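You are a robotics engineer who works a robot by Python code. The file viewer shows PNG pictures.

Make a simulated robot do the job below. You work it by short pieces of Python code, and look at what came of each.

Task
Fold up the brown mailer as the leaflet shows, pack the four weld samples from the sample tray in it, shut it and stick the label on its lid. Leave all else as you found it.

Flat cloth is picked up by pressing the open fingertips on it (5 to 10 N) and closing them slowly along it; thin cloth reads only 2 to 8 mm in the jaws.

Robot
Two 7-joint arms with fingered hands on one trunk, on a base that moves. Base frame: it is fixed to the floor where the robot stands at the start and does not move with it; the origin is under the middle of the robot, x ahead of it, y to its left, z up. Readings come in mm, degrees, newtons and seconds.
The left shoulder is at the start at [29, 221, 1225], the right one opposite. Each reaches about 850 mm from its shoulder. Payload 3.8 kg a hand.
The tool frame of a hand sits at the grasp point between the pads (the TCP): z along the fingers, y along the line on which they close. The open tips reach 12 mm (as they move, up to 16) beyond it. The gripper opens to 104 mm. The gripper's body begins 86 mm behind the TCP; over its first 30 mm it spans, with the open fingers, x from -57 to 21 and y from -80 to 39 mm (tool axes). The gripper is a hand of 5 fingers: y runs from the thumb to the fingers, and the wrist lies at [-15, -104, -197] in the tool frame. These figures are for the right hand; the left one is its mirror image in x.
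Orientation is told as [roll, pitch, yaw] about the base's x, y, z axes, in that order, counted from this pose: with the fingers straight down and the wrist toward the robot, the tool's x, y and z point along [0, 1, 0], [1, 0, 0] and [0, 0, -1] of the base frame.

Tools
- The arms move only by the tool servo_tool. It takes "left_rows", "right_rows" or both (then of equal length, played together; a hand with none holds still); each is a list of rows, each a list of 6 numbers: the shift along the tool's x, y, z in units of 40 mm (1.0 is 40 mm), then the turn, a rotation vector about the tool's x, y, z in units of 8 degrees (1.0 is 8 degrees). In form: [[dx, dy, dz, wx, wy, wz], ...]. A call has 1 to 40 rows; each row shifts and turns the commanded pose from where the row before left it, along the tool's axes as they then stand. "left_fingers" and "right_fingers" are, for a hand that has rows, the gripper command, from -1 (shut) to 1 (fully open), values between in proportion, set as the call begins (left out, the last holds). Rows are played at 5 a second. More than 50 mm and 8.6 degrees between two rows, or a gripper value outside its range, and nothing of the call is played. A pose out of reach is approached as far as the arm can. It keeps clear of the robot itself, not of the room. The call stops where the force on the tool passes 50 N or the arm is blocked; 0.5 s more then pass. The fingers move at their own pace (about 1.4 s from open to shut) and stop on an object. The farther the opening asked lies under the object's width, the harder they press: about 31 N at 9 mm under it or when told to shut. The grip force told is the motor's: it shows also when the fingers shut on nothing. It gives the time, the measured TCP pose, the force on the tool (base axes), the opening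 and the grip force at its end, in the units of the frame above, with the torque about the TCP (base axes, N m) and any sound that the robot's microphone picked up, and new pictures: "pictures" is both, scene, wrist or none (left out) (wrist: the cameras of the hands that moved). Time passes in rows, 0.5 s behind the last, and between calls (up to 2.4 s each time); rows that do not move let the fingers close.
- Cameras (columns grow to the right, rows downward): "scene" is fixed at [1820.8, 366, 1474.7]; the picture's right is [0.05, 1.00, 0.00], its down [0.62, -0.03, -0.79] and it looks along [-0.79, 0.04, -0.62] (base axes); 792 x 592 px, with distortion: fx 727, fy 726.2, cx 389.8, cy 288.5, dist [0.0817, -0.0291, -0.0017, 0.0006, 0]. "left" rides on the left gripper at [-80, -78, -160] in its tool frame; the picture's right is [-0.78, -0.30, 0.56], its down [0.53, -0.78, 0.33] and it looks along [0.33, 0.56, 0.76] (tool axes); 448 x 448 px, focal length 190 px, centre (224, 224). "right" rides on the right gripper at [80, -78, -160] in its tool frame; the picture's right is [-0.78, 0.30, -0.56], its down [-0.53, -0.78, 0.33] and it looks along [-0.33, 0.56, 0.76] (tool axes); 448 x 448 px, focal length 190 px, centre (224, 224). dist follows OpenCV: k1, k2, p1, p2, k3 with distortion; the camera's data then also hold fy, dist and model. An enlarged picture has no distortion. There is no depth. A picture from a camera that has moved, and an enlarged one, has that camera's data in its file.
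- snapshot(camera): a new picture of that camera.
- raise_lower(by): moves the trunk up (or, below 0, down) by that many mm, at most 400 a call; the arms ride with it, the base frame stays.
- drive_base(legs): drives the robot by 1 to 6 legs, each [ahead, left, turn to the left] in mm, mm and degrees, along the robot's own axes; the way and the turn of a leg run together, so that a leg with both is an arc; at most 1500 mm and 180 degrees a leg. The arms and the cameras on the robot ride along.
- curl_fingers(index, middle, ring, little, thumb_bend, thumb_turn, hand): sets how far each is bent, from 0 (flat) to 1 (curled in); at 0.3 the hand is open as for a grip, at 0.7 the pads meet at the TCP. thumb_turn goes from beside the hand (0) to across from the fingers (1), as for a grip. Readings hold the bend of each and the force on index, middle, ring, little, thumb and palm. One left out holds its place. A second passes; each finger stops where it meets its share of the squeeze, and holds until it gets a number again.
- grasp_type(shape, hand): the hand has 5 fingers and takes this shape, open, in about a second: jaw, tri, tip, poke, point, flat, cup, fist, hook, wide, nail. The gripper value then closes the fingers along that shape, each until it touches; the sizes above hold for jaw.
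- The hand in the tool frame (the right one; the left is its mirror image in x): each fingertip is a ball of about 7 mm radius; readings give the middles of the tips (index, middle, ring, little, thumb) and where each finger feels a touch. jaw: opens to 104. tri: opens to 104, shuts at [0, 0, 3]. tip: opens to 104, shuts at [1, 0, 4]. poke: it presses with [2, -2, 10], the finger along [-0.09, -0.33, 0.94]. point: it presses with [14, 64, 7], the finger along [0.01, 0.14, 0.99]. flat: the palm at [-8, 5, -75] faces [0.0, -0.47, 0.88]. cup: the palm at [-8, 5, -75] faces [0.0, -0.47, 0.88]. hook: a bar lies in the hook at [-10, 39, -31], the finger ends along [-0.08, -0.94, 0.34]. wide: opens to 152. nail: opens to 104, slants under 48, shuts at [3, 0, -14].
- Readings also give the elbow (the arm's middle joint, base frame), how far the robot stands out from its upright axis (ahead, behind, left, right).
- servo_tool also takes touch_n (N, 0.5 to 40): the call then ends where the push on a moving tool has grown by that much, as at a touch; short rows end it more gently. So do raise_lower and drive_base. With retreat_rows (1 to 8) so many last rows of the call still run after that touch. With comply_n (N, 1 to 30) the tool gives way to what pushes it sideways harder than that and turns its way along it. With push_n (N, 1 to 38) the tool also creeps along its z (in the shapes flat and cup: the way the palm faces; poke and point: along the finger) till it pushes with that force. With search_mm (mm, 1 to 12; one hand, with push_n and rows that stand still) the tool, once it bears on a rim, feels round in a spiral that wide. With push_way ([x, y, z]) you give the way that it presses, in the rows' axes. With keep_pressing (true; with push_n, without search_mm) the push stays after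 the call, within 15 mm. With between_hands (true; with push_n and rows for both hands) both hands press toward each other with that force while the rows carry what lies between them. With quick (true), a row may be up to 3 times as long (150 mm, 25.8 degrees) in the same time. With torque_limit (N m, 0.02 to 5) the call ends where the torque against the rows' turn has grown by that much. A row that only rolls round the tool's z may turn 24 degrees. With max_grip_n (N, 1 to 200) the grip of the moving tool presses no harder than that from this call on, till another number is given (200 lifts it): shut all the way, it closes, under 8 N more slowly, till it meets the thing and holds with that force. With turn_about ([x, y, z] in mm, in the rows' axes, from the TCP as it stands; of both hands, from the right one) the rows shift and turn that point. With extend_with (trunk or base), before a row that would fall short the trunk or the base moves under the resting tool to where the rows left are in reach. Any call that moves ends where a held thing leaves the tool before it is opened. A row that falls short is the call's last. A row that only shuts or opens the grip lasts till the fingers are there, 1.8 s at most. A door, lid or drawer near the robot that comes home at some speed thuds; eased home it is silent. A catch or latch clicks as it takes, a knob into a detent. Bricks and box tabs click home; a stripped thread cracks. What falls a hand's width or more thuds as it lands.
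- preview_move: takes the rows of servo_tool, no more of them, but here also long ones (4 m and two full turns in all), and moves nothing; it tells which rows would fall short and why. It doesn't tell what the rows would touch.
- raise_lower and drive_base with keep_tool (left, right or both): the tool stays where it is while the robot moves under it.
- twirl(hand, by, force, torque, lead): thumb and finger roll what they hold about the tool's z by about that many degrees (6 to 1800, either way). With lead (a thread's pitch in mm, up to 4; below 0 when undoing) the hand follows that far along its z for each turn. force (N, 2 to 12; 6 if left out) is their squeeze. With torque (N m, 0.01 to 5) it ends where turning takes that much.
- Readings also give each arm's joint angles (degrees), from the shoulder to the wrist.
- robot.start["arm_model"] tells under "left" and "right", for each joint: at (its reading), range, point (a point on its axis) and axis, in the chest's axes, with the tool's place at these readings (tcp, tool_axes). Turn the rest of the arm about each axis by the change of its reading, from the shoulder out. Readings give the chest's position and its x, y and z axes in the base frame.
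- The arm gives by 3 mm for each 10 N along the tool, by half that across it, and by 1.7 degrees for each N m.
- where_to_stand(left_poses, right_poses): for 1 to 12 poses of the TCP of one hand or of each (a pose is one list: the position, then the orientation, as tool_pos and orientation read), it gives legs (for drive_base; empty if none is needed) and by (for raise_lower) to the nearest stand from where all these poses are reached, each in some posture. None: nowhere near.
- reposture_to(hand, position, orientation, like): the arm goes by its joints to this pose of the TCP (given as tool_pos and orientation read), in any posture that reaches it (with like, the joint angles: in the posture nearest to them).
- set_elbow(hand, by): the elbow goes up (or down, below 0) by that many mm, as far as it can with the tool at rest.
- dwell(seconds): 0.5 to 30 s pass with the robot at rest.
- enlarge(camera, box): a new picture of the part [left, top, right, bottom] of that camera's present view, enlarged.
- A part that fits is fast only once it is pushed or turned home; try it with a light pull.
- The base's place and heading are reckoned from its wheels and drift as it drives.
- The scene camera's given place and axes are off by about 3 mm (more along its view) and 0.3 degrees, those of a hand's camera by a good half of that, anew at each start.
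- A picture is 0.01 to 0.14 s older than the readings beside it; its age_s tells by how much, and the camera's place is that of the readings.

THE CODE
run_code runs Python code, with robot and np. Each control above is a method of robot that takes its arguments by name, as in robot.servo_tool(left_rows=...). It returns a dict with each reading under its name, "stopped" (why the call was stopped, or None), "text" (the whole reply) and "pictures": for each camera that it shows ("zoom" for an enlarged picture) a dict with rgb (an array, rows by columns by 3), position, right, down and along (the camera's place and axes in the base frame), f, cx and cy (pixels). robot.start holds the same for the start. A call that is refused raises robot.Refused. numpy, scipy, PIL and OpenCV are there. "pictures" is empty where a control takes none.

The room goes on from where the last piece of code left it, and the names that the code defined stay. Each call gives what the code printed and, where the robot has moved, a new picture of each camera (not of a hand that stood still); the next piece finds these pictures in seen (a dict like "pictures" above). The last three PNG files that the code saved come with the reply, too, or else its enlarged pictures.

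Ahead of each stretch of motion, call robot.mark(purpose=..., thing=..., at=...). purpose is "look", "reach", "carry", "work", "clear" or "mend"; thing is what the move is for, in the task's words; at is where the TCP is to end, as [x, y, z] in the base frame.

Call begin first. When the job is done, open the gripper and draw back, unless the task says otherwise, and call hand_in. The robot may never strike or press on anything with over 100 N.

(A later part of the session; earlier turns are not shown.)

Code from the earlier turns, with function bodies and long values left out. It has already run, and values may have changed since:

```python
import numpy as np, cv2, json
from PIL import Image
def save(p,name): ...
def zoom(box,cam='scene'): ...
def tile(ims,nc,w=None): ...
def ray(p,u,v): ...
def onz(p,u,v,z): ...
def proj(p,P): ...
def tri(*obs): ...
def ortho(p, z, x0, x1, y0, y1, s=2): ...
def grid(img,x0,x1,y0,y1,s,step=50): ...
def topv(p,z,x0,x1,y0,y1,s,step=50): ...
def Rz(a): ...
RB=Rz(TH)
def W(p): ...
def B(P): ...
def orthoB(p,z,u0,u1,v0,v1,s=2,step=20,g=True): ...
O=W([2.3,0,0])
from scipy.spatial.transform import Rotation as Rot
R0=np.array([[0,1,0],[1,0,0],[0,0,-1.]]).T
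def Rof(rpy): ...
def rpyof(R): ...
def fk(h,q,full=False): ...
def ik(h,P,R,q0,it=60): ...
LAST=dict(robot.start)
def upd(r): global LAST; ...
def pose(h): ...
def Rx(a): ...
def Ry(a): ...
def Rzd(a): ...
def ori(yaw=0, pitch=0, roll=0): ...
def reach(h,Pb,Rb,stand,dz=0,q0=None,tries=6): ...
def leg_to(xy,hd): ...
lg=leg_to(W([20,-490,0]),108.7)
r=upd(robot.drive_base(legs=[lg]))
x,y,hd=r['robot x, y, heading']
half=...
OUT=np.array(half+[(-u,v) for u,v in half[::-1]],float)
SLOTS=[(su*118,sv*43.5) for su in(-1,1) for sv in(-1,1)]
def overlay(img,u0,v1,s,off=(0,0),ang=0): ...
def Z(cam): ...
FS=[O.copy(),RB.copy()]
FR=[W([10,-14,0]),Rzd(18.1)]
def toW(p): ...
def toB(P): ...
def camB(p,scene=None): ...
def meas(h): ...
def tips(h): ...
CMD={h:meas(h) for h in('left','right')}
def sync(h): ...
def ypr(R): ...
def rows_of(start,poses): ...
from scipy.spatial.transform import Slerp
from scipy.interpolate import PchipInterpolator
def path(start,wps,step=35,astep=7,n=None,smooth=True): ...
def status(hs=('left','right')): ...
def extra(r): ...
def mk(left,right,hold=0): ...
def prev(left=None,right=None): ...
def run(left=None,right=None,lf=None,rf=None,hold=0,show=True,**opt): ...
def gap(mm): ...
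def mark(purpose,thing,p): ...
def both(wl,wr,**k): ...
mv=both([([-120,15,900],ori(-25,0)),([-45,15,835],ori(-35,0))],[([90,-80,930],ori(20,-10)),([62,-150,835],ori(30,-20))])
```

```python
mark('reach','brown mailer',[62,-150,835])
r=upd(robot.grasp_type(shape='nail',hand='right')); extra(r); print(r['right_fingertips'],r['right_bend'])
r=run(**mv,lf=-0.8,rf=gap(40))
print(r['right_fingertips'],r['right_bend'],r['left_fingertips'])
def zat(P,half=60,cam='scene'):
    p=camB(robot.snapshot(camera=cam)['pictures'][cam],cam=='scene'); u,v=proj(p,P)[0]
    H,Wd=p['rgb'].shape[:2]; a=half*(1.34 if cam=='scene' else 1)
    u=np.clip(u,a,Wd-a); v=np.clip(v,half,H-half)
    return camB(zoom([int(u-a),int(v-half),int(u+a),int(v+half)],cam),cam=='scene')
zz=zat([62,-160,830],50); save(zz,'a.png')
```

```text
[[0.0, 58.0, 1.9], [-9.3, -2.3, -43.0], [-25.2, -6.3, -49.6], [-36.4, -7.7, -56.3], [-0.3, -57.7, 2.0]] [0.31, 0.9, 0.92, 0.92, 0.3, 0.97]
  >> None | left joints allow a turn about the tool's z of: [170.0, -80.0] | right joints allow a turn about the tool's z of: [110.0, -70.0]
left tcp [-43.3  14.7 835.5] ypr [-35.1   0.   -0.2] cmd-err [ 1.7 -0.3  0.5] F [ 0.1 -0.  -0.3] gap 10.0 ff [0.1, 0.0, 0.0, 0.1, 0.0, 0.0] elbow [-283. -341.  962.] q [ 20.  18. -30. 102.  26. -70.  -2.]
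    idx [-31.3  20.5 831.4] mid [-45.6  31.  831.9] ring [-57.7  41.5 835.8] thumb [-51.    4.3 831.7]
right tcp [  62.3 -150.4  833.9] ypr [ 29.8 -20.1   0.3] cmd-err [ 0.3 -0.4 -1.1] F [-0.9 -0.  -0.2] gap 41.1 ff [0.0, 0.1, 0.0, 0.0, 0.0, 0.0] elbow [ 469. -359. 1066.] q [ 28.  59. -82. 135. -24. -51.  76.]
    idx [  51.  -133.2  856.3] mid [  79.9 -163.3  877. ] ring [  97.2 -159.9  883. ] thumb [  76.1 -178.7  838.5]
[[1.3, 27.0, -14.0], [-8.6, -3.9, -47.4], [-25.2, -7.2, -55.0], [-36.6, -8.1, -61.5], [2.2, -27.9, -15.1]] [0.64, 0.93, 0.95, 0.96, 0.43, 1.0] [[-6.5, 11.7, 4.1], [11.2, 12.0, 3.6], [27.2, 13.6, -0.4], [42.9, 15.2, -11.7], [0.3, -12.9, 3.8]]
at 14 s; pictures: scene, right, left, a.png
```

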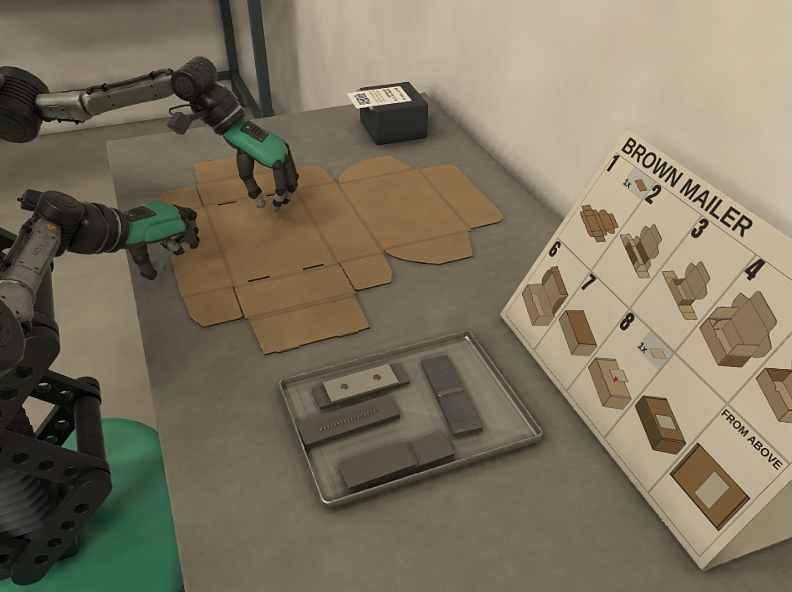

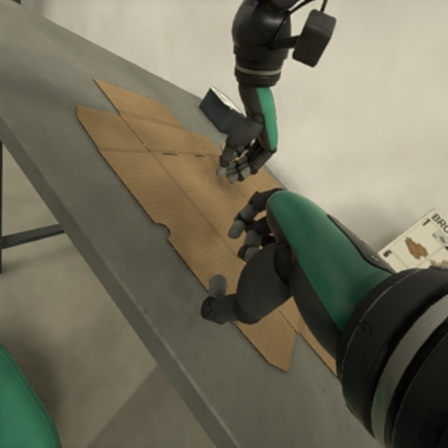

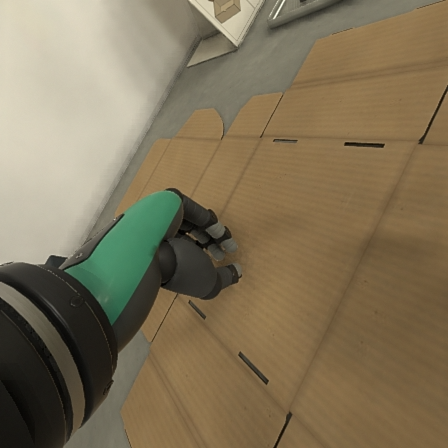

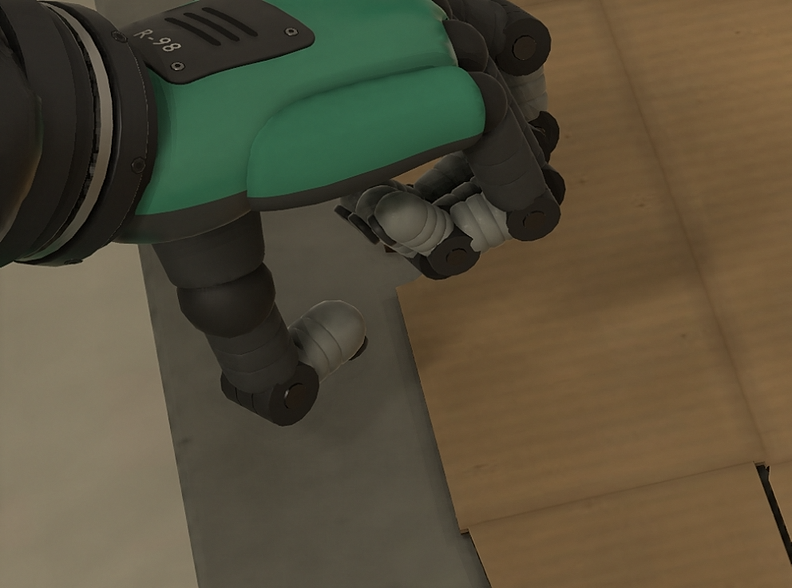

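```python
wa=camB(zoom([190,265,255,330],'right')); wb=camB(zoom([218,185,283,250],'right'))
sa=zat(tips('right')[4],22); sb=zat(tips('right')[0],22)
P,R=meas('right')
def dots(p,pts,col=(255,0,0)):
    img=np.ascontiguousarray(p['rgb'].copy())
    for u,v in proj(p,pts): cv2.drawMarker(img,(int(round(u)),int(round(v))),col,cv2.MARKER_CROSS,8,1)
    return img
Image.fromarray(tile([dots(wa,tips('right')),dots(wb,tips('right'))],2)).save('a.png')
Image.fromarray(tile([dots(sa,tips('right')),dots(sb,tips('right'))],2)).save('b.png')
def orthoW(p,z,u0,u1,v0,v1,s=2,step=20,g=True):
    us=np.arange(u0,u1,1/s); vs=np.arange(v1,v0,-1/s)
    V,U=np.meshgrid(vs,us,indexing='ij')
    uv=proj(p,np.stack([U.ravel(),V.ravel(),np.full(U.size,z)],1)).astype(np.float32)
    img=cv2.remap(p['rgb'],uv[:,0].reshape(U.shape),uv[:,1].reshape(U.shape),cv2.INTER_CUBIC)
    if g:
      for u in range(int(np.ceil(u0/step)*step),int(u1)+1,step):
        c=int(round((u-u0)*s)); cv2.putText(img,str(u),(c-12,12),0,0.38,(0,255,255),1)
        for v in range(int(np.ceil(v0/step)*step),int(v1)+1,step):
            r=int(round((v1-v)*s)); cv2.drawMarker(img,(c,r),(0,255,255),cv2.MARKER_CROSS,3,1)
      for v in range(int(np.ceil(v0/step)*step),int(v1)+1,step):
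        r=int(round((v1-v)*s)); cv2.putText(img,str(v),(2,r+4),0,0.38,(0,255,255),1)
    return img
Image.fromarray(np.hstack([overlay(orthoW(camB(seen[c]),799,-220,220,-240,180,2),-220,180,2) for c in('left','right')])).save('c.png')
```

```text
at 14 s; pictures: a.png, b.png, c.png
```

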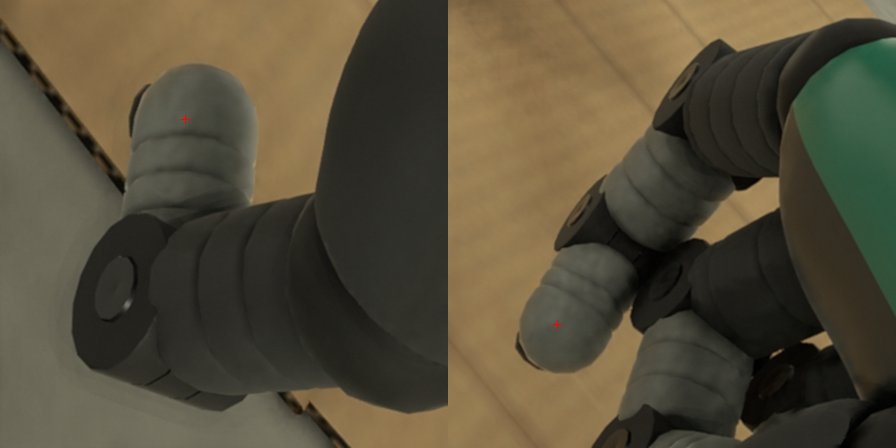

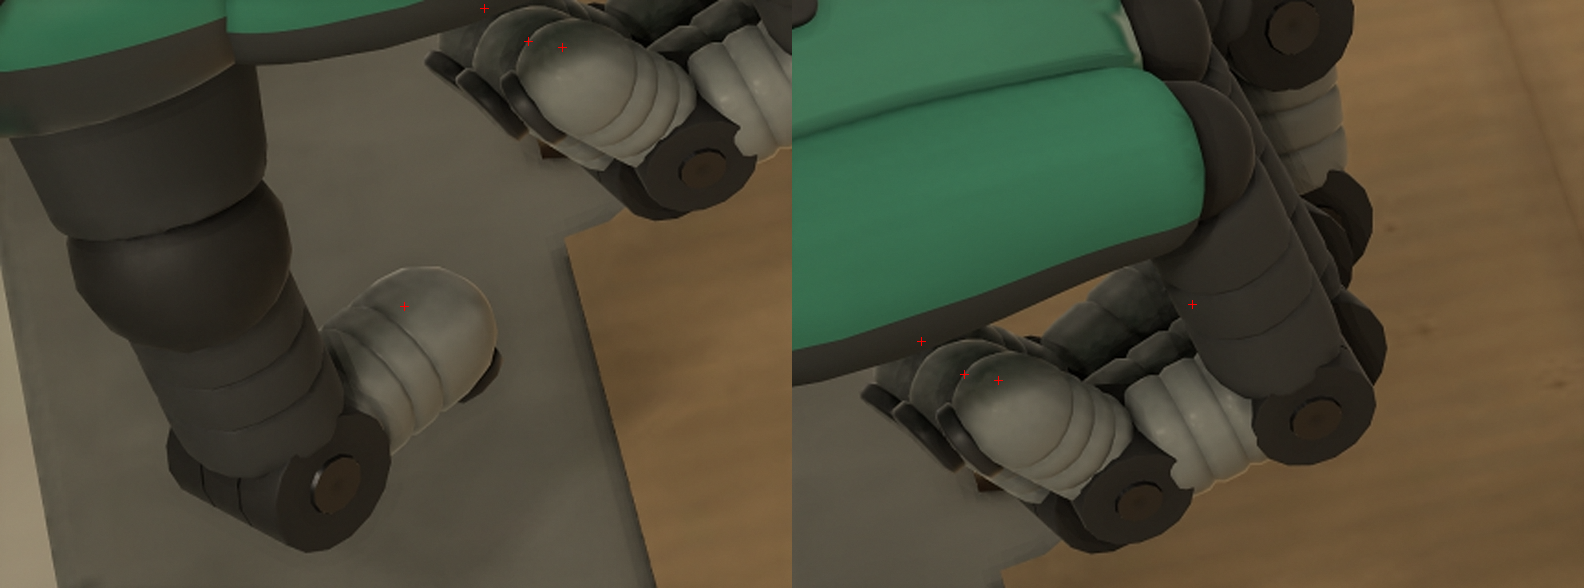

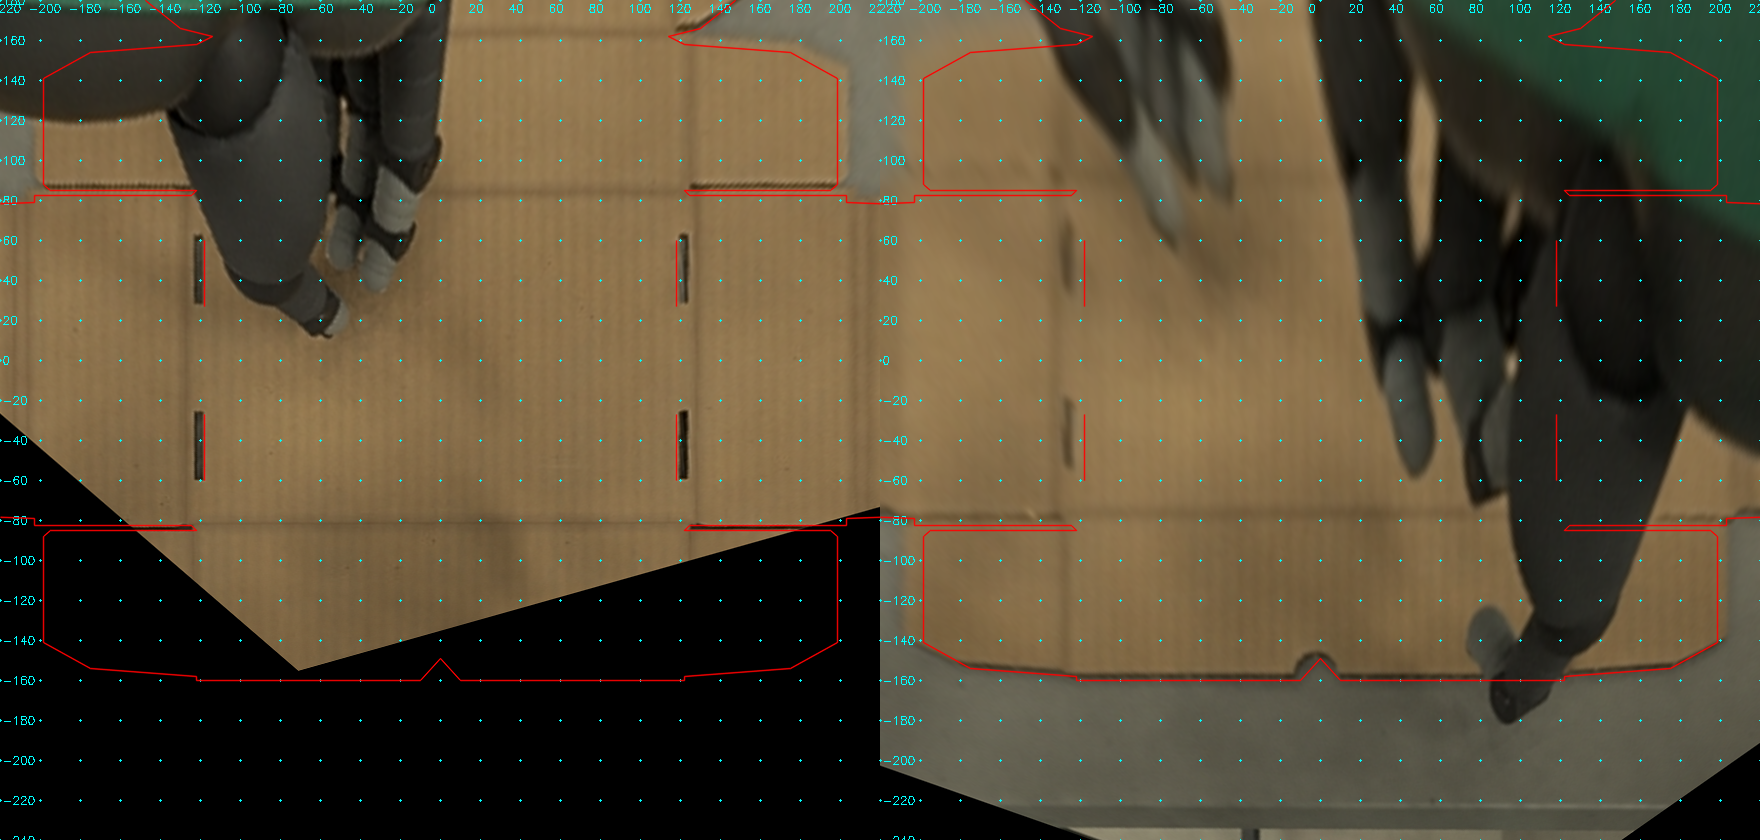

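```python
def ontool(p,u,v,x,h):
    P,R=meas(h); o,d=ray(p,u,v); o=(o-P)@R; d=d@R; return o+d*(x-o[0])/d[0]
for x in (10,12,14): print('IP',ontool(wa,115,288,x,'right').round(1))
for x in (8,10): print('DIP',ontool(wb,580-448,212,x,'right').round(1),'PIP',ontool(wb,685-448,80,x+1,'right').round(1))
print('thumb nail',[ontool(wa,148,86,x,'right').round(1) for x in(2,5)],'idx nail',[ontool(wb,530-448,364,x,'right').round(1) for x in(1,4)])
mark('reach','brown mailer (hold its base)',[-45,15,814])
r=run(left=path(CMD['left'],[([-45,15,820],ori(-35,0))])+path(([-45,15,820],ori(-35,0)),[([-45,15,806],ori(-35,0))],step=2),touch_n=5)
print(r['left_fingertips'])
```

```text
IP [ 10.  -51.5 -26.8]
IP [ 12.  -52.2 -30.6]
IP [ 14.  -53.  -34.5]
DIP [  8.   40.2 -22.3] PIP [  9.   54.9 -41.9]
DIP [ 10.   36.9 -26.2] PIP [ 11.   51.1 -45.3]
thumb nail [array([  2. , -21.6,  -1.5]), array([  5. , -23.8,  -7.7])] idx nail [array([ 1. , 21.6, -9.2]), array([  4. ,  17.7, -15. ])]
  >> stopped in row 6 (left hand): the force on the tool changed by as much as was asked; the commanded pose now lies on the row's line, as far along as the tool got | left_touch: [-, -, -, -, [-2.9, -17.9, 11.6]] | left joints allow a turn about the tool's z of: [130.0, -80.0] | stopped in row 6 (left hand): the force on the tool changed by as much as was asked; the commanded pose now lies on the row's line, as far along as the tool got
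left tcp [-43.8  15.5 816.5] ypr [-35.    0.   -0.2] cmd-err [0. 0. 0.] F [ 0.  -0.3  1.4] gap 10.1 ff [0.0, 0.0, 0.1, 0.1, 1.1, 0.1] elbow [-279. -338.  959.] q [ 20.  17. -31. 100.  25. -67.  -3.]
    idx [-31.7  21.3 812.4] mid [-46.1  31.7 812.9] ring [-58.3  42.2 816.8] thumb [-51.4   5.1 812.7]
[[-6.5, 11.7, 4.1], [11.2, 12.0, 3.6], [27.2, 13.6, -0.4], [42.9, 15.2, -11.7], [0.3, -12.9, 3.8]]
at 16 s; pictures: scene, left
```

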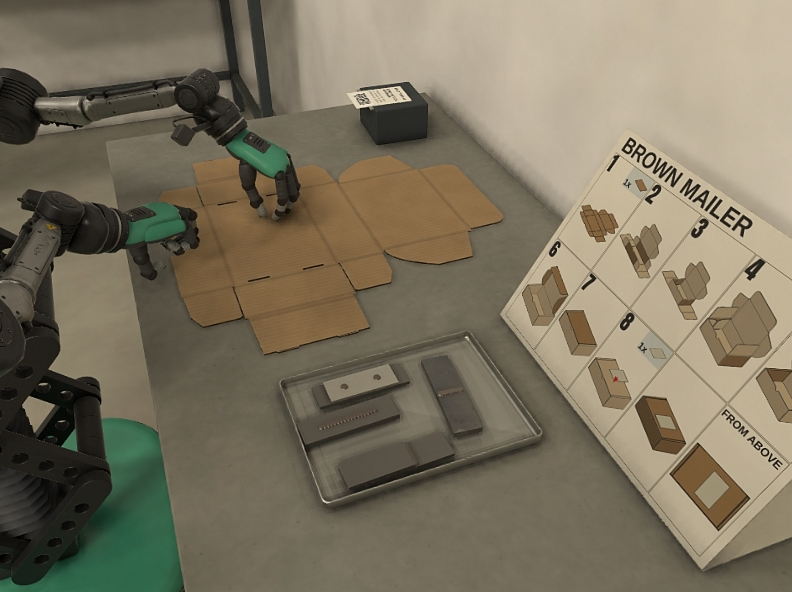

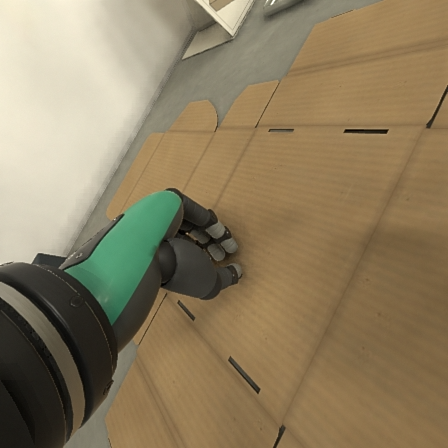

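```python
ZB=804.5; ZT=801.5
FS[0]=FS[0]+np.array([8.3,-1.4,0])@FS[1].T
mark('work','brown mailer (hold its base)',[-45,15,813])
r=run(left=[],hold=3,push_n=8,keep_pressing=True); print(r['left_fingertips'])
def attip(tip,R,off): return (np.array(tip,float)-R@np.array(off,float),R)
TO=np.array(LAST['right_fingertips'][4]); R1=ori(20,-10)
mark('reach','front wall of the mailer',attip([76,-174,811],R1,TO)[0])
a=attip([76,-174,818],R1,TO); b=attip([76,-174,806],R1,TO)
r=run(right=path(CMD['right'],[a],step=10,astep=3)+path(a,[b],step=1.5),touch_n=2.5)
status(['left'])
save(zat(tips('right')[4],22),'a.png'); save(zoom([180,255,265,340],'right'),'b.png')
```

```text
>> None | left_mean force: [-0.2, -0.99, 5.52] | left_still pressing with: 8 | left_touch: [-, -, -, -, [-2.8, -15.8, 12.1]] | right_mean force: [0.29, 0.31, -0.16] | left joints allow a turn about the tool's z of: [130.0, -80.0]
left tcp [-44.   15.3 816.4] ypr [-35.   -0.1  -0.2] cmd-err [0. 0. 0.] F [-0.3 -1.   9.1] gap 9.9 ff [0.0, 0.0, 0.0, 0.0, 9.0, 0.0] elbow [-279. -338.  959.] q [ 20.  17. -31.  99.  25. -67.  -3.]
    idx [-31.9  21.2 812.3] mid [-46.2  31.6 812.8] ring [-58.4  42.1 816.7] thumb [-51.6   4.9 812.6]
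[[-6.5, 11.7, 4.1], [11.2, 12.0, 3.6], [27.2, 13.6, -0.4], [42.9, 15.2, -11.7], [0.3, -12.9, 3.8]]
  >> stopped in row 13 (right hand): the force on the tool changed by as much as was asked; the commanded pose now lies on the row's line, as far along as the tool got | left_still pressing with: 8 | left_touch: [-, -, -, -, [-3.4, -17.3, 12.1]] | right_touch: [-, -, -, -, [-2.4, -30.5, -7.7]] | right joints allow a turn about the tool's z of: [100.0, -70.0] | stopped in row 13 (right hand): the force on the tool changed by as much as was asked; the commanded pose now lies on the row's line, as far along as the tool got
right tcp [  67.8 -145.5  799.3] ypr [ 19.8 -10.    0.4] cmd-err [0. 0. 0.] F [-0.1 -0.4  0.4] gap 41.4 ff [0.0, 0.1, 0.1, 0.0, 0.7, 0.0] elbow [ 441. -344. 1042.] q [ 28.  51. -80. 129. -13. -63.  74.]
    idx [  58.5 -123.1  817.8] mid [  80.3 -153.8  845.2] ring [  97.5 -152.4  852. ] thumb [  76.1 -174.5  809.3]
left tcp [-44.1  15.6 816.3] ypr [-35.   -0.1  -0.2] cmd-err [-0.1  0.3 -0.1] F [-0.6 -0.8  7.1] gap 10.6 ff [0.1, 0.2, 0.1, 0.0, 8.0, 0.1] elbow [-279. -338.  959.] q [ 20.  17. -31.  99.  25. -67.  -3.]
    idx [-32.   21.4 812.2] mid [-46.4  31.8 812.7] ring [-58.6  42.3 816.6] thumb [-51.7   5.2 812.5]
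at 20 s; pictures: scene, right, a.png, b.png
```

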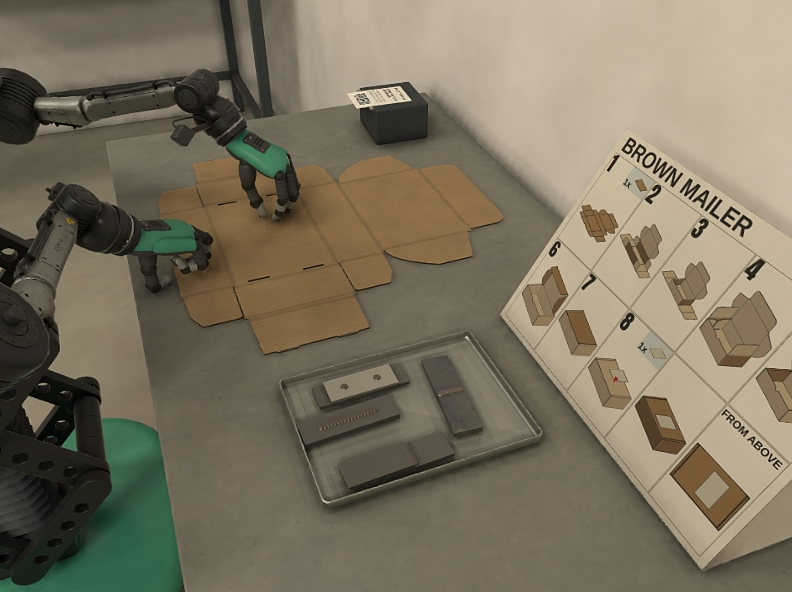

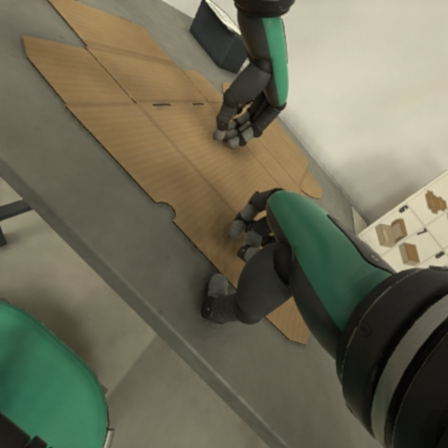

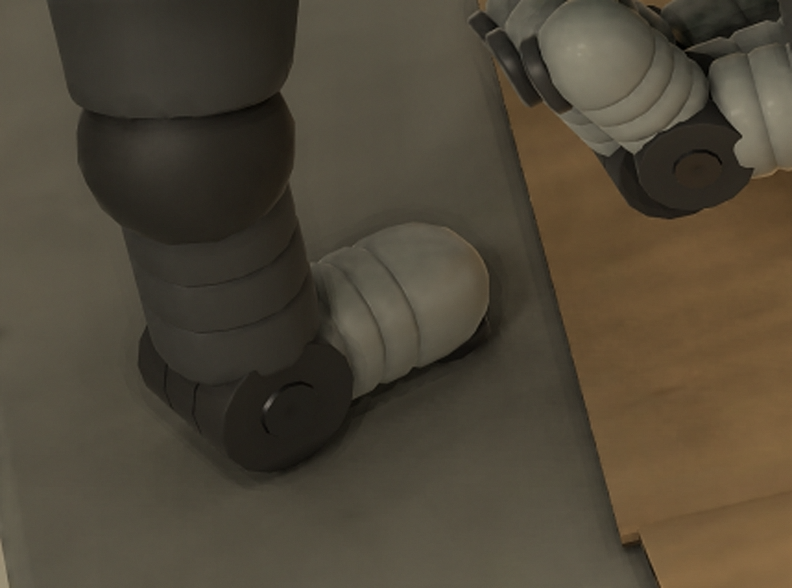

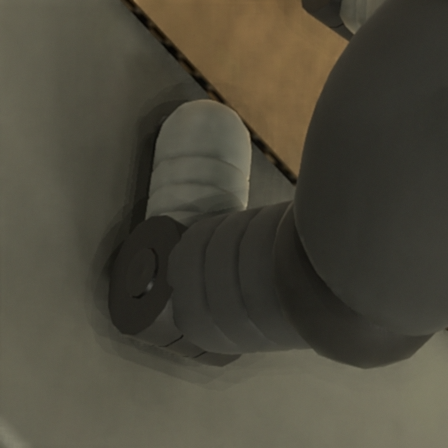

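```python
P,R=CMD['right']
mark('work','front wall of the mailer',P+[0,16,0])
r=run(right=path(CMD['right'],[(P+[0,16,0],R)],step=2),push_n=2.5,push_way=[float(x) for x in R.T@[0,0,-1]],touch_n=6)
status(['left'])
save(zat(tips('right')[4],22),'a.png'); save(zoom([180,255,265,340],'right'),'b.png')
```

```text
>> stopped in row 6 (right hand): the force on the tool changed by as much as was asked; the commanded pose now lies on the row's line, as far along as the tool got | left_still pressing with: 8 | left_touch: [-, [7.0, 10.2, 11.7], -, -, [-2.4, -16.3, 11.9]] | right_touch: [-, -, -, -, [-1.3, -27.1, -6.4]] | right joints allow a turn about the tool's z of: [100.0, -70.0] | stopped in row 6 (right hand): the force on the tool changed by as much as was asked; the commanded pose now lies on the row's line, as far along as the tool got
right tcp [  68.7 -137.   798.5] ypr [19.7 -9.9  0.3] cmd-err [0. 0. 0.] F [ 0.1 -0.7  0.3] gap 41.4 ff [0.0, 0.0, 0.1, 0.0, 2.0, 0.1] elbow [ 443. -342. 1042.] q [ 29.  51. -80. 128. -11. -62.  73.]
    idx [  59.4 -114.6  816.9] mid [  81.1 -145.3  844.5] ring [  98.3 -144.   851.3] thumb [  76.2 -165.9  807.8]
left tcp [-43.9  15.4 816.3] ypr [-35.   -0.1  -0.2] cmd-err [ 0.   0.1 -0.1] F [-1.7 -1.2  6.9] gap 10.6 ff [0.2, 0.4, 0.0, 0.0, 6.8, 0.0] elbow [-279. -338.  959.] q [ 20.  17. -31.  99.  25. -67.  -3.]
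    idx [-31.9  21.3 812.2] mid [-46.2  31.7 812.7] ring [-58.4  42.2 816.6] thumb [-51.6   5.  812.5]
at 22 s; pictures: scene, right, a.png, b.png
```

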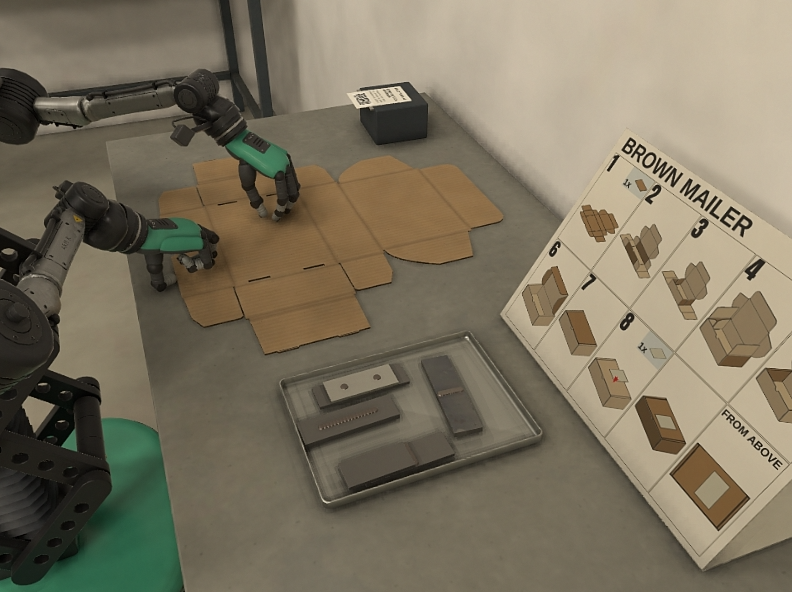

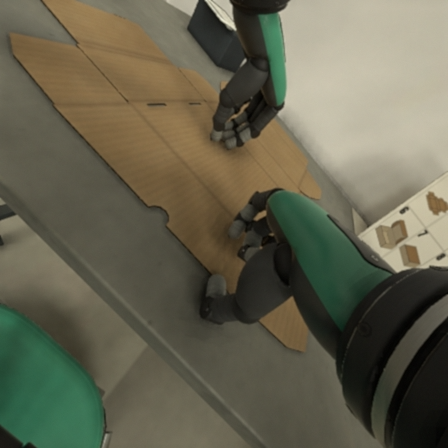

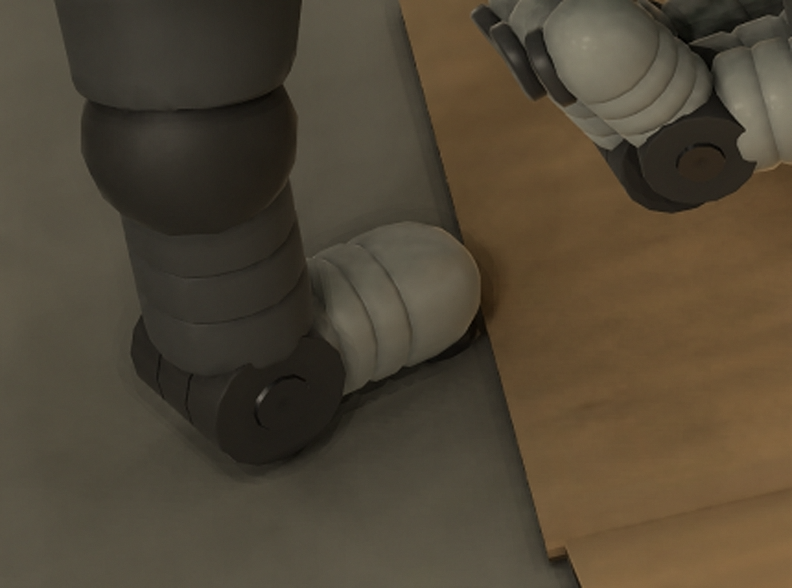

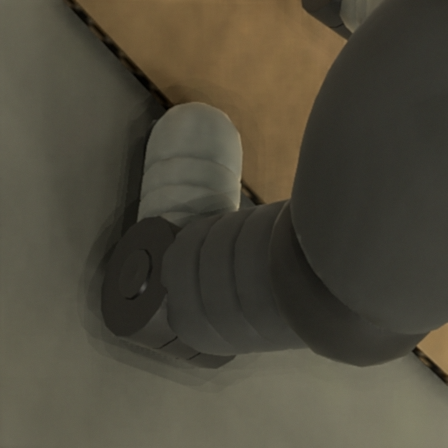

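```python
P,R=CMD['right']
mark('work','front wall of the mailer',P+[0,2,12])
r=run(right=path(CMD['right'],[(P+[0,2,0],R)],step=1)+path((P+[0,2,0],R),[(P+[0,2,12],R)],step=1.5),push_n=4,push_way=[float(x) for x in R.T@[0,1,0]])
status(['left'])
save(zat(tips('right')[4],22),'a.png'); save(zoom([180,255,265,340],'right'),'b.png')
```

```text
>> None | left_still pressing with: 8 | left_touch: [[-9.2, 13.3, 12.1], [7.9, 10.1, 12.1], -, -, [-3.8, -15.8, 11.7]] | right joints allow a turn about the tool's z of: [100.0, -70.0]
right tcp [  68.4 -127.3  811.7] ypr [ 19.7 -10.    0.3] cmd-err [0. 0. 0.] F [-0.2  0.5 -0.3] gap 41.4 ff [0.0, 0.0, 0.0, 0.0, 0.0, 0.0] elbow [ 442. -338. 1044.] q [ 31.  51. -78. 129.  -8. -63.  71.]
    idx [  59.1 -105.   830.2] mid [  80.8 -135.7  857.7] ring [  98.  -134.4  864.5] thumb [  77.5 -156.8  821.9]
left tcp [-44.4  16.6 814.8] ypr [-35.1  -0.2  -0.2] cmd-err [-0.4  1.3 -1.6] F [-0.6  1.8  6.5] gap 11.4 ff [1.2, 0.9, 0.0, 0.0, 4.8, 0.0] elbow [-278. -341.  962.] q [ 20.  17. -31.  99.  25. -67.  -3.]
    idx [-32.3  22.5 810.8] mid [-46.6  32.9 811.2] ring [-58.8  43.4 815.2] thumb [-52.    6.2 811. ]
at 25 s; pictures: scene, right, a.png, b.png
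```

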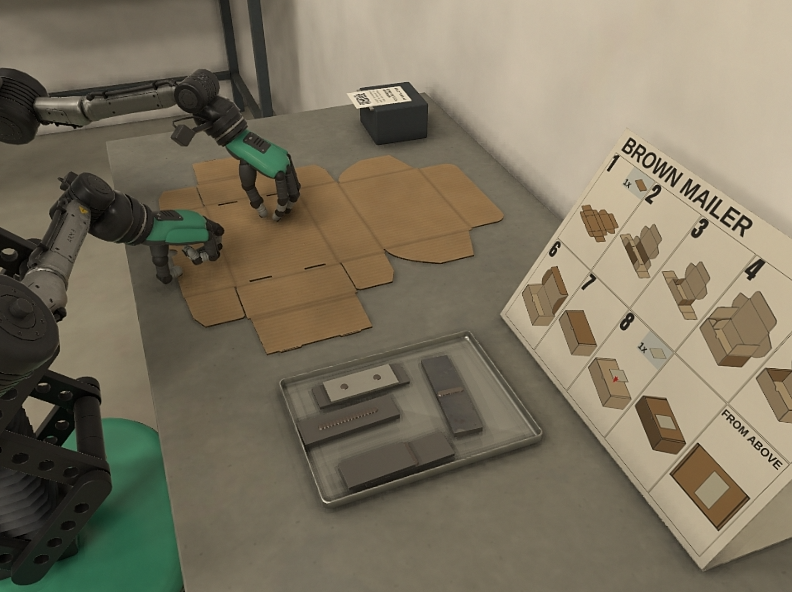

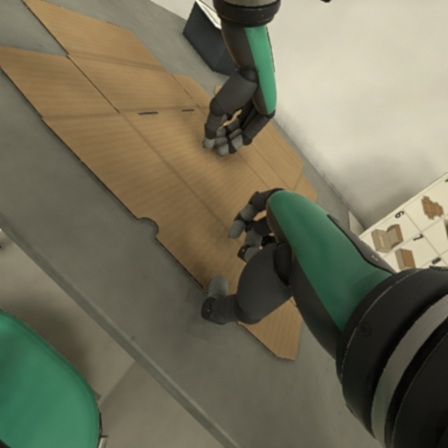

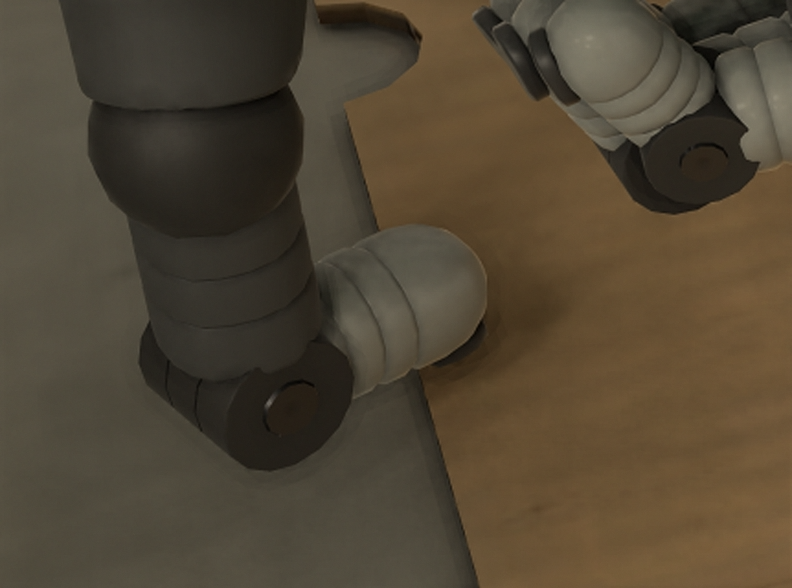

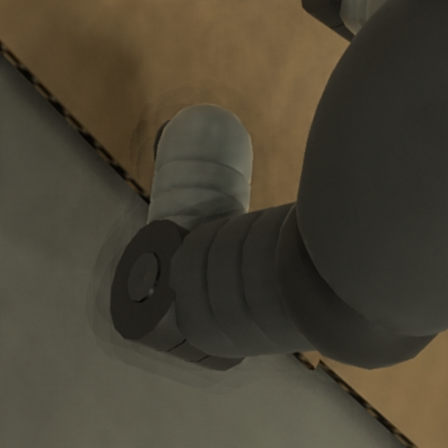

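```python
P,R=meas('left')
mark('carry','brown mailer (front wall over the table edge)',P+[0,-110,0])
r=upd(robot.drive_base(legs=[[-110,0,0]])); extra(r); sync('left'); sync('right'); status()
def orth2(z=804,u0=-220,u1=240,v0=-320,v1=120,off=None,ang=0,cams=('left','right'),s=2):
    ims=[]
    for c in cams:
        p=camB(robot.snapshot(camera=c)['pictures'][c],c=='scene'); im=orthoW(p,z,u0,u1,v0,v1,s)
        ims.append(overlay(im,u0,v1,s,off,ang) if off is not None else im)
    return np.hstack(ims)
Image.fromarray(orth2(off=(0,-110))).save('a.png')
```

```text
>> None | left_touch: [-, -, -, -, [-4.1, -19.8, 12.5]]
left tcp [-43.1 -95.8 816. ] ypr [-34.9   0.1  -0.3] cmd-err [0. 0. 0.] F [-0.1 -3.5  9.7] gap 10.6 ff [0.0, 0.0, 0.0, 0.0, 9.7, 0.1] elbow [-280. -452.  959.] q [ 20.  17. -31.  99.  26. -67.  -3.]
    idx [-31.1 -90.  811.9] mid [-44.9 -78.9 812.6] ring [-57.7 -69.1 816.2] thumb [ -51.2 -110.   812.4]
right tcp [  67.8 -239.   810.6] ypr [ 19.7 -10.    0.3] cmd-err [0. 0. 0.] F [-0.3  0.8 -0.4] gap 41.4 ff [0.1, 0.1, 0.0, 0.1, 0.0, 0.0] elbow [ 442. -450. 1044.] q [ 30.  51. -78. 129.  -8. -63.  71.]
    idx [  58.5 -216.6  829.1] mid [  80.2 -247.3  856.6] ring [  97.4 -246.   863.4] thumb [  76.9 -268.4  820.8]
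at 26 s; pictures: scene, right, left, a.png
```

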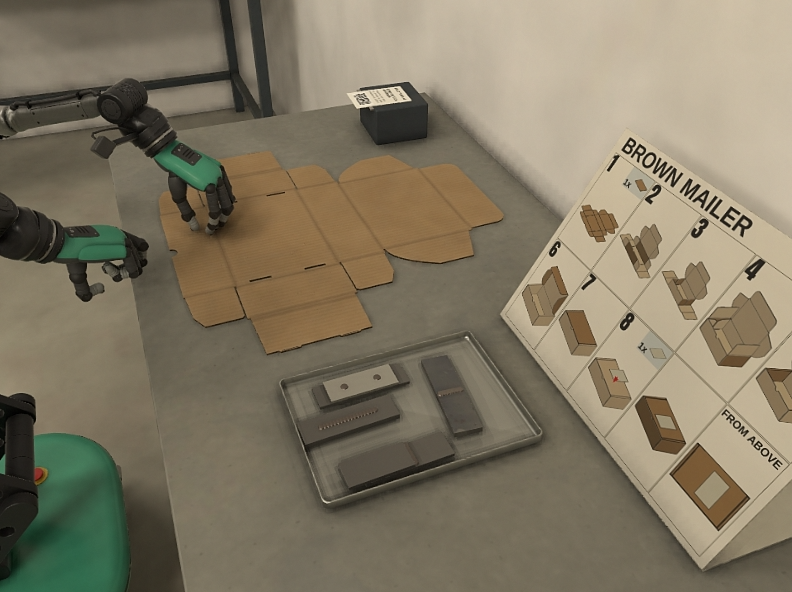

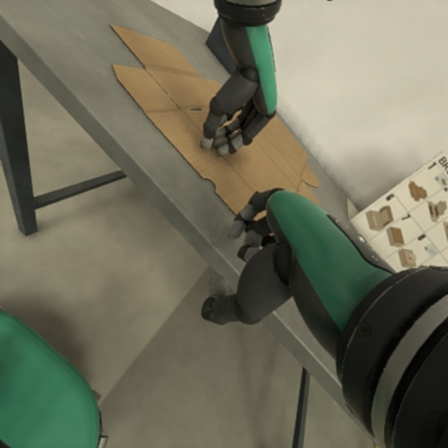

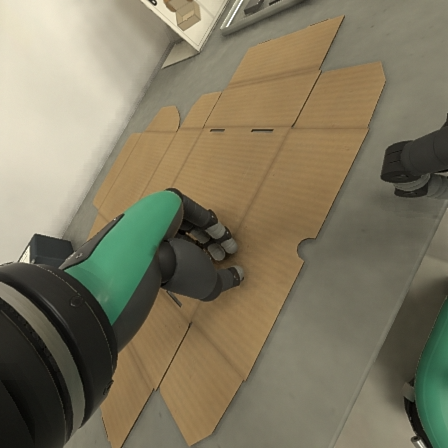

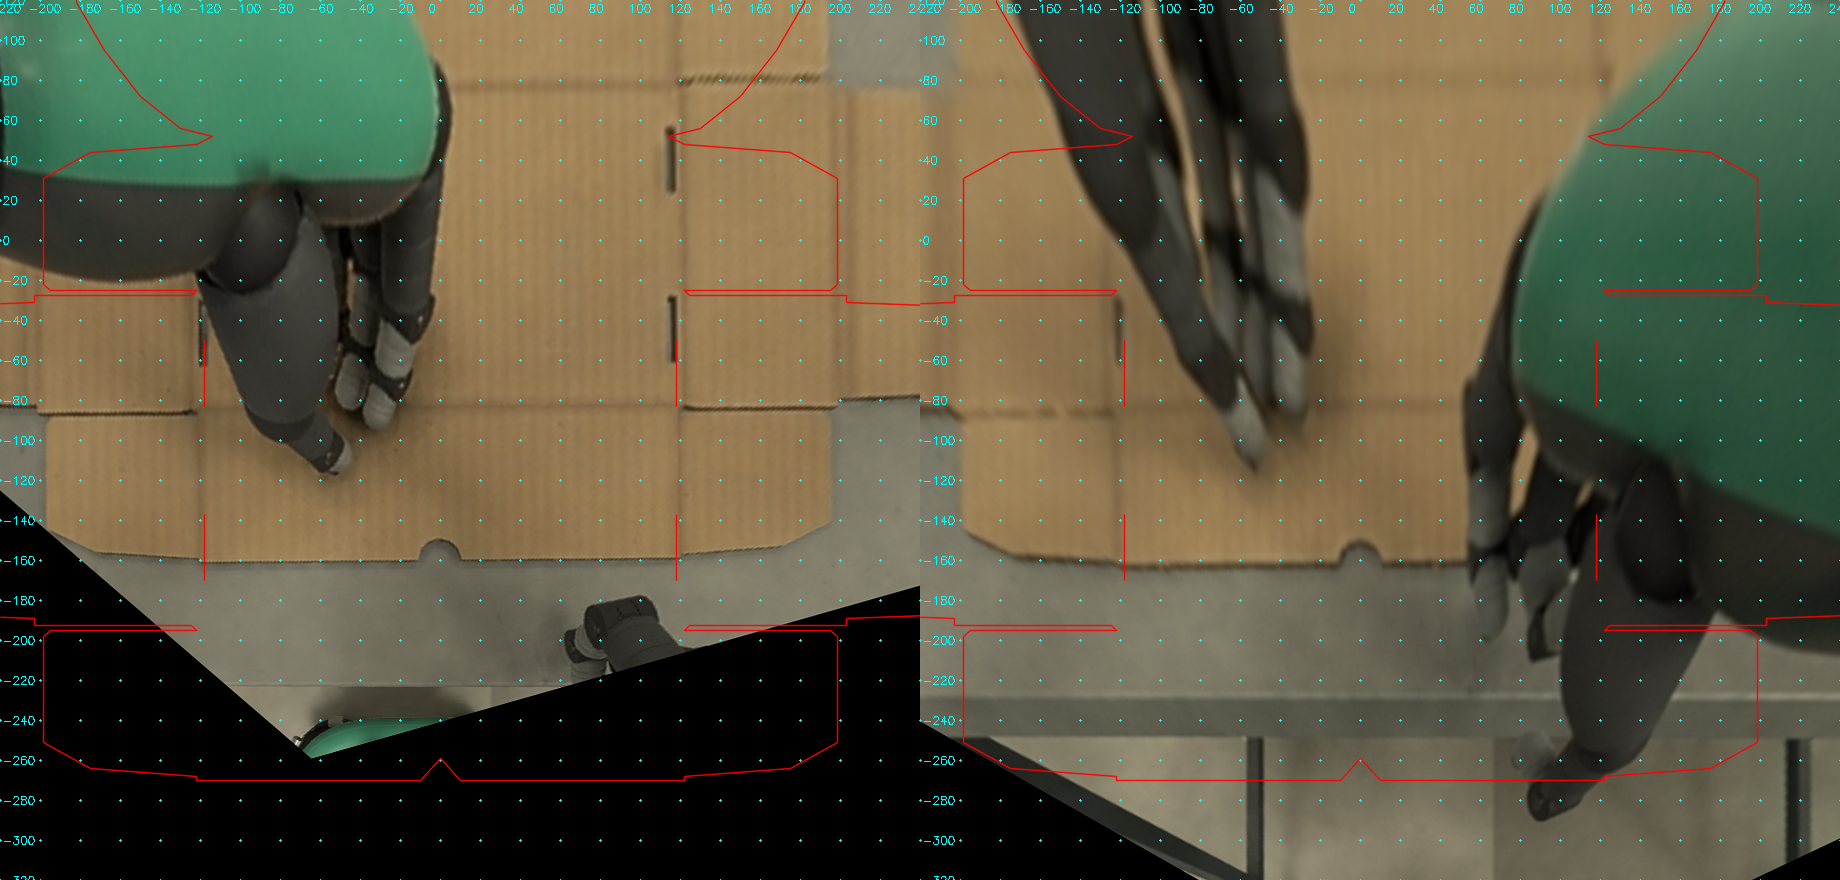

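```python
RL=ori(-65,0); R1=ori(40,-32)
mv=both([([-43,-85,836],ori(-38,0)),([-35,12,830],RL)],[attip([90,-280,815],ori(28,-20),TO),attip([108,-280,790],R1,TO)],step=25,astep=5)
prev(**mv)
mark('mend','brown mailer (hold its base)',[-35,12,818])
r=run(**mv,lf=gap(88))
print(r['left_fingertips'])
r=run(left=path(CMD['left'],[([-35,12,812],RL)],step=2.5),touch_n=4)
```

```text
every row is in reach
left fingertips at the last pose, as now bent (base frame): [[793.0, 204.0, 825.0], [782.0, 217.0, 825.0], [771.0, 228.0, 829.0], [762.0, 242.0, 841.0], [769.0, 188.0, 825.0]]
right fingertips at the last pose, as now bent (base frame): [[968.0, -6.0, 818.0], [1010.0, -21.0, 830.0], [1025.0, -11.0, 835.0], [1035.0, -3.0, 840.0], [1008.0, -31.0, 790.0]]
  >> None | left joints allow a turn about the tool's z of: [20.0, -140.0] | right joints allow a turn about the tool's z of: [180.0, -20.0]
left tcp [-34.5  12.9 829.7] ypr [-65.3  -0.1   0. ] cmd-err [ 0.5  0.9 -0.3] F [ 0.1  0.1 -0.3] gap 88.7 ff [0.1, 0.1, 0.0, 0.0, 0.1, 0.0] elbow [-238. -331. 1038.] q [ 49.   8. -32.  55.  55. -68. -50.]
    idx [ 13.3  28.5 825.7] mid [  7.5  44.1 825.9] ring [-1.000e-01  5.940e+01  8.293e+02] thumb [-81.1  -8.9 826.5]
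right tcp [  90.7 -254.   793.1] ypr [ 40.1 -31.8  -0. ] cmd-err [1.4 0.3 1.1] F [0.  0.1 0.5] gap 41.4 ff [0.0, 0.1, 0.0, 0.1, 0.0, 0.0] elbow [ 483. -509. 1073.] q [ 15.  64. -74. 121. -66. -27. 107.]
    idx [  79.7 -243.   819.2] mid [ 115.5 -270.1  831.3] ring [ 132.6 -264.7  836.1] thumb [ 110.5 -279.7  791.1]
[[-5.8, 50.0, 4.1], [10.8, 51.2, 3.9], [27.9, 50.7, 0.5], [41.9, 48.4, -14.9], [-0.3, -51.4, 3.1]]
  >> stopped in row 8 (left hand): the force on the tool changed by as much as was asked; the commanded pose now lies on the row's line, as far along as the tool got | left_touch: [-, [8.2, 51.9, 12.0], -, -, -] | left joints allow a turn about the tool's z of: [20.0, -130.0] | stopped in row 8 (left hand): the force on the tool changed by as much as was asked; the commanded pose now lies on the row's line, as far along as the tool got
left tcp [-34.7  12.2 814.6] ypr [-65.1  -0.6   0.1] cmd-err [0. 0. 0.] F [-0.2 -0.   1.2] gap 88.3 ff [0.0, 1.2, 0.0, 0.0, 0.0, 0.1] elbow [-232. -334. 1034.] q [ 48.   8. -32.  53.  56. -65. -52.]
    idx [ 13.2  28.  811. ] mid [  7.3  43.6 811.3] ring [-4.000e-01  5.880e+01  8.147e+02] thumb [-81.1  -9.7 811. ]
at 31 s; pictures: scene, right, left
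```

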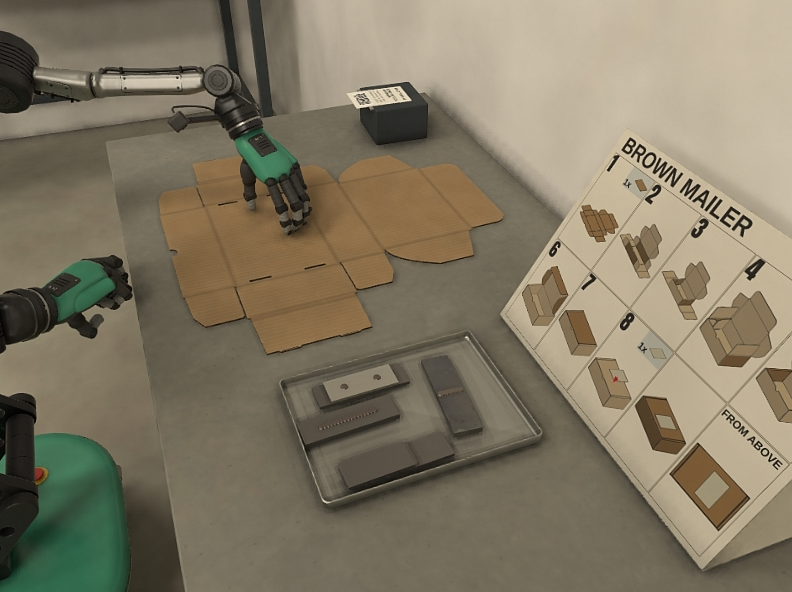

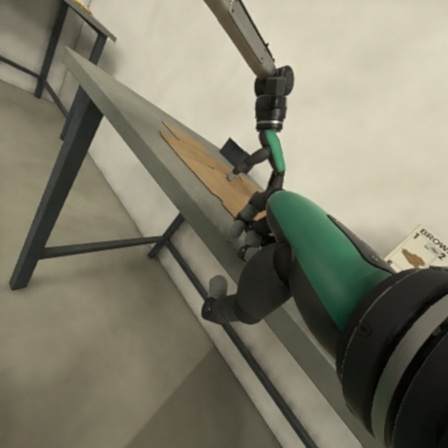

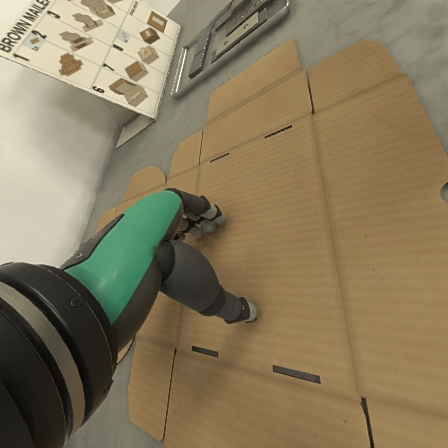

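```python
P,R=CMD['left']
mark('carry','brown mailer (front wall over the table edge)',P+[0,-96,0])
ps=[(P,RL)]*4+path((P,RL),[(P+[0,-96,0],RL)],step=12)
r=run(left=ps,hold=1,push_n=7,keep_pressing=True)
Image.fromarray(orth2(z=803.5,off=(0,-96),cams=('left','scene'))).save('a.png')
```

```text
>> None | left_still pressing with: 7 | left_touch: [-, [7.9, 51.5, 12.0], -, -, -] | left joints allow a turn about the tool's z of: [80.0, -110.0]
left tcp [-34.4 -83.5 814.3] ypr [-64.9  -0.4   0.4] cmd-err [0. 0. 0.] F [0.6 2.1 6.3] gap 87.4 ff [0.0, 5.8, 0.0, 0.1, 0.0, 0.0] elbow [-283. -410.  985.] q [ 30.  18. -33.  86.  51. -69. -38.]
    idx [ 13.4 -67.5 810.5] mid [  6.  -51.6 810.6] ring [-3.000e-01 -3.680e+01  8.143e+02] thumb [ -80.8 -105.6  810.8]
at 34 s; pictures: scene, left, a.png
```

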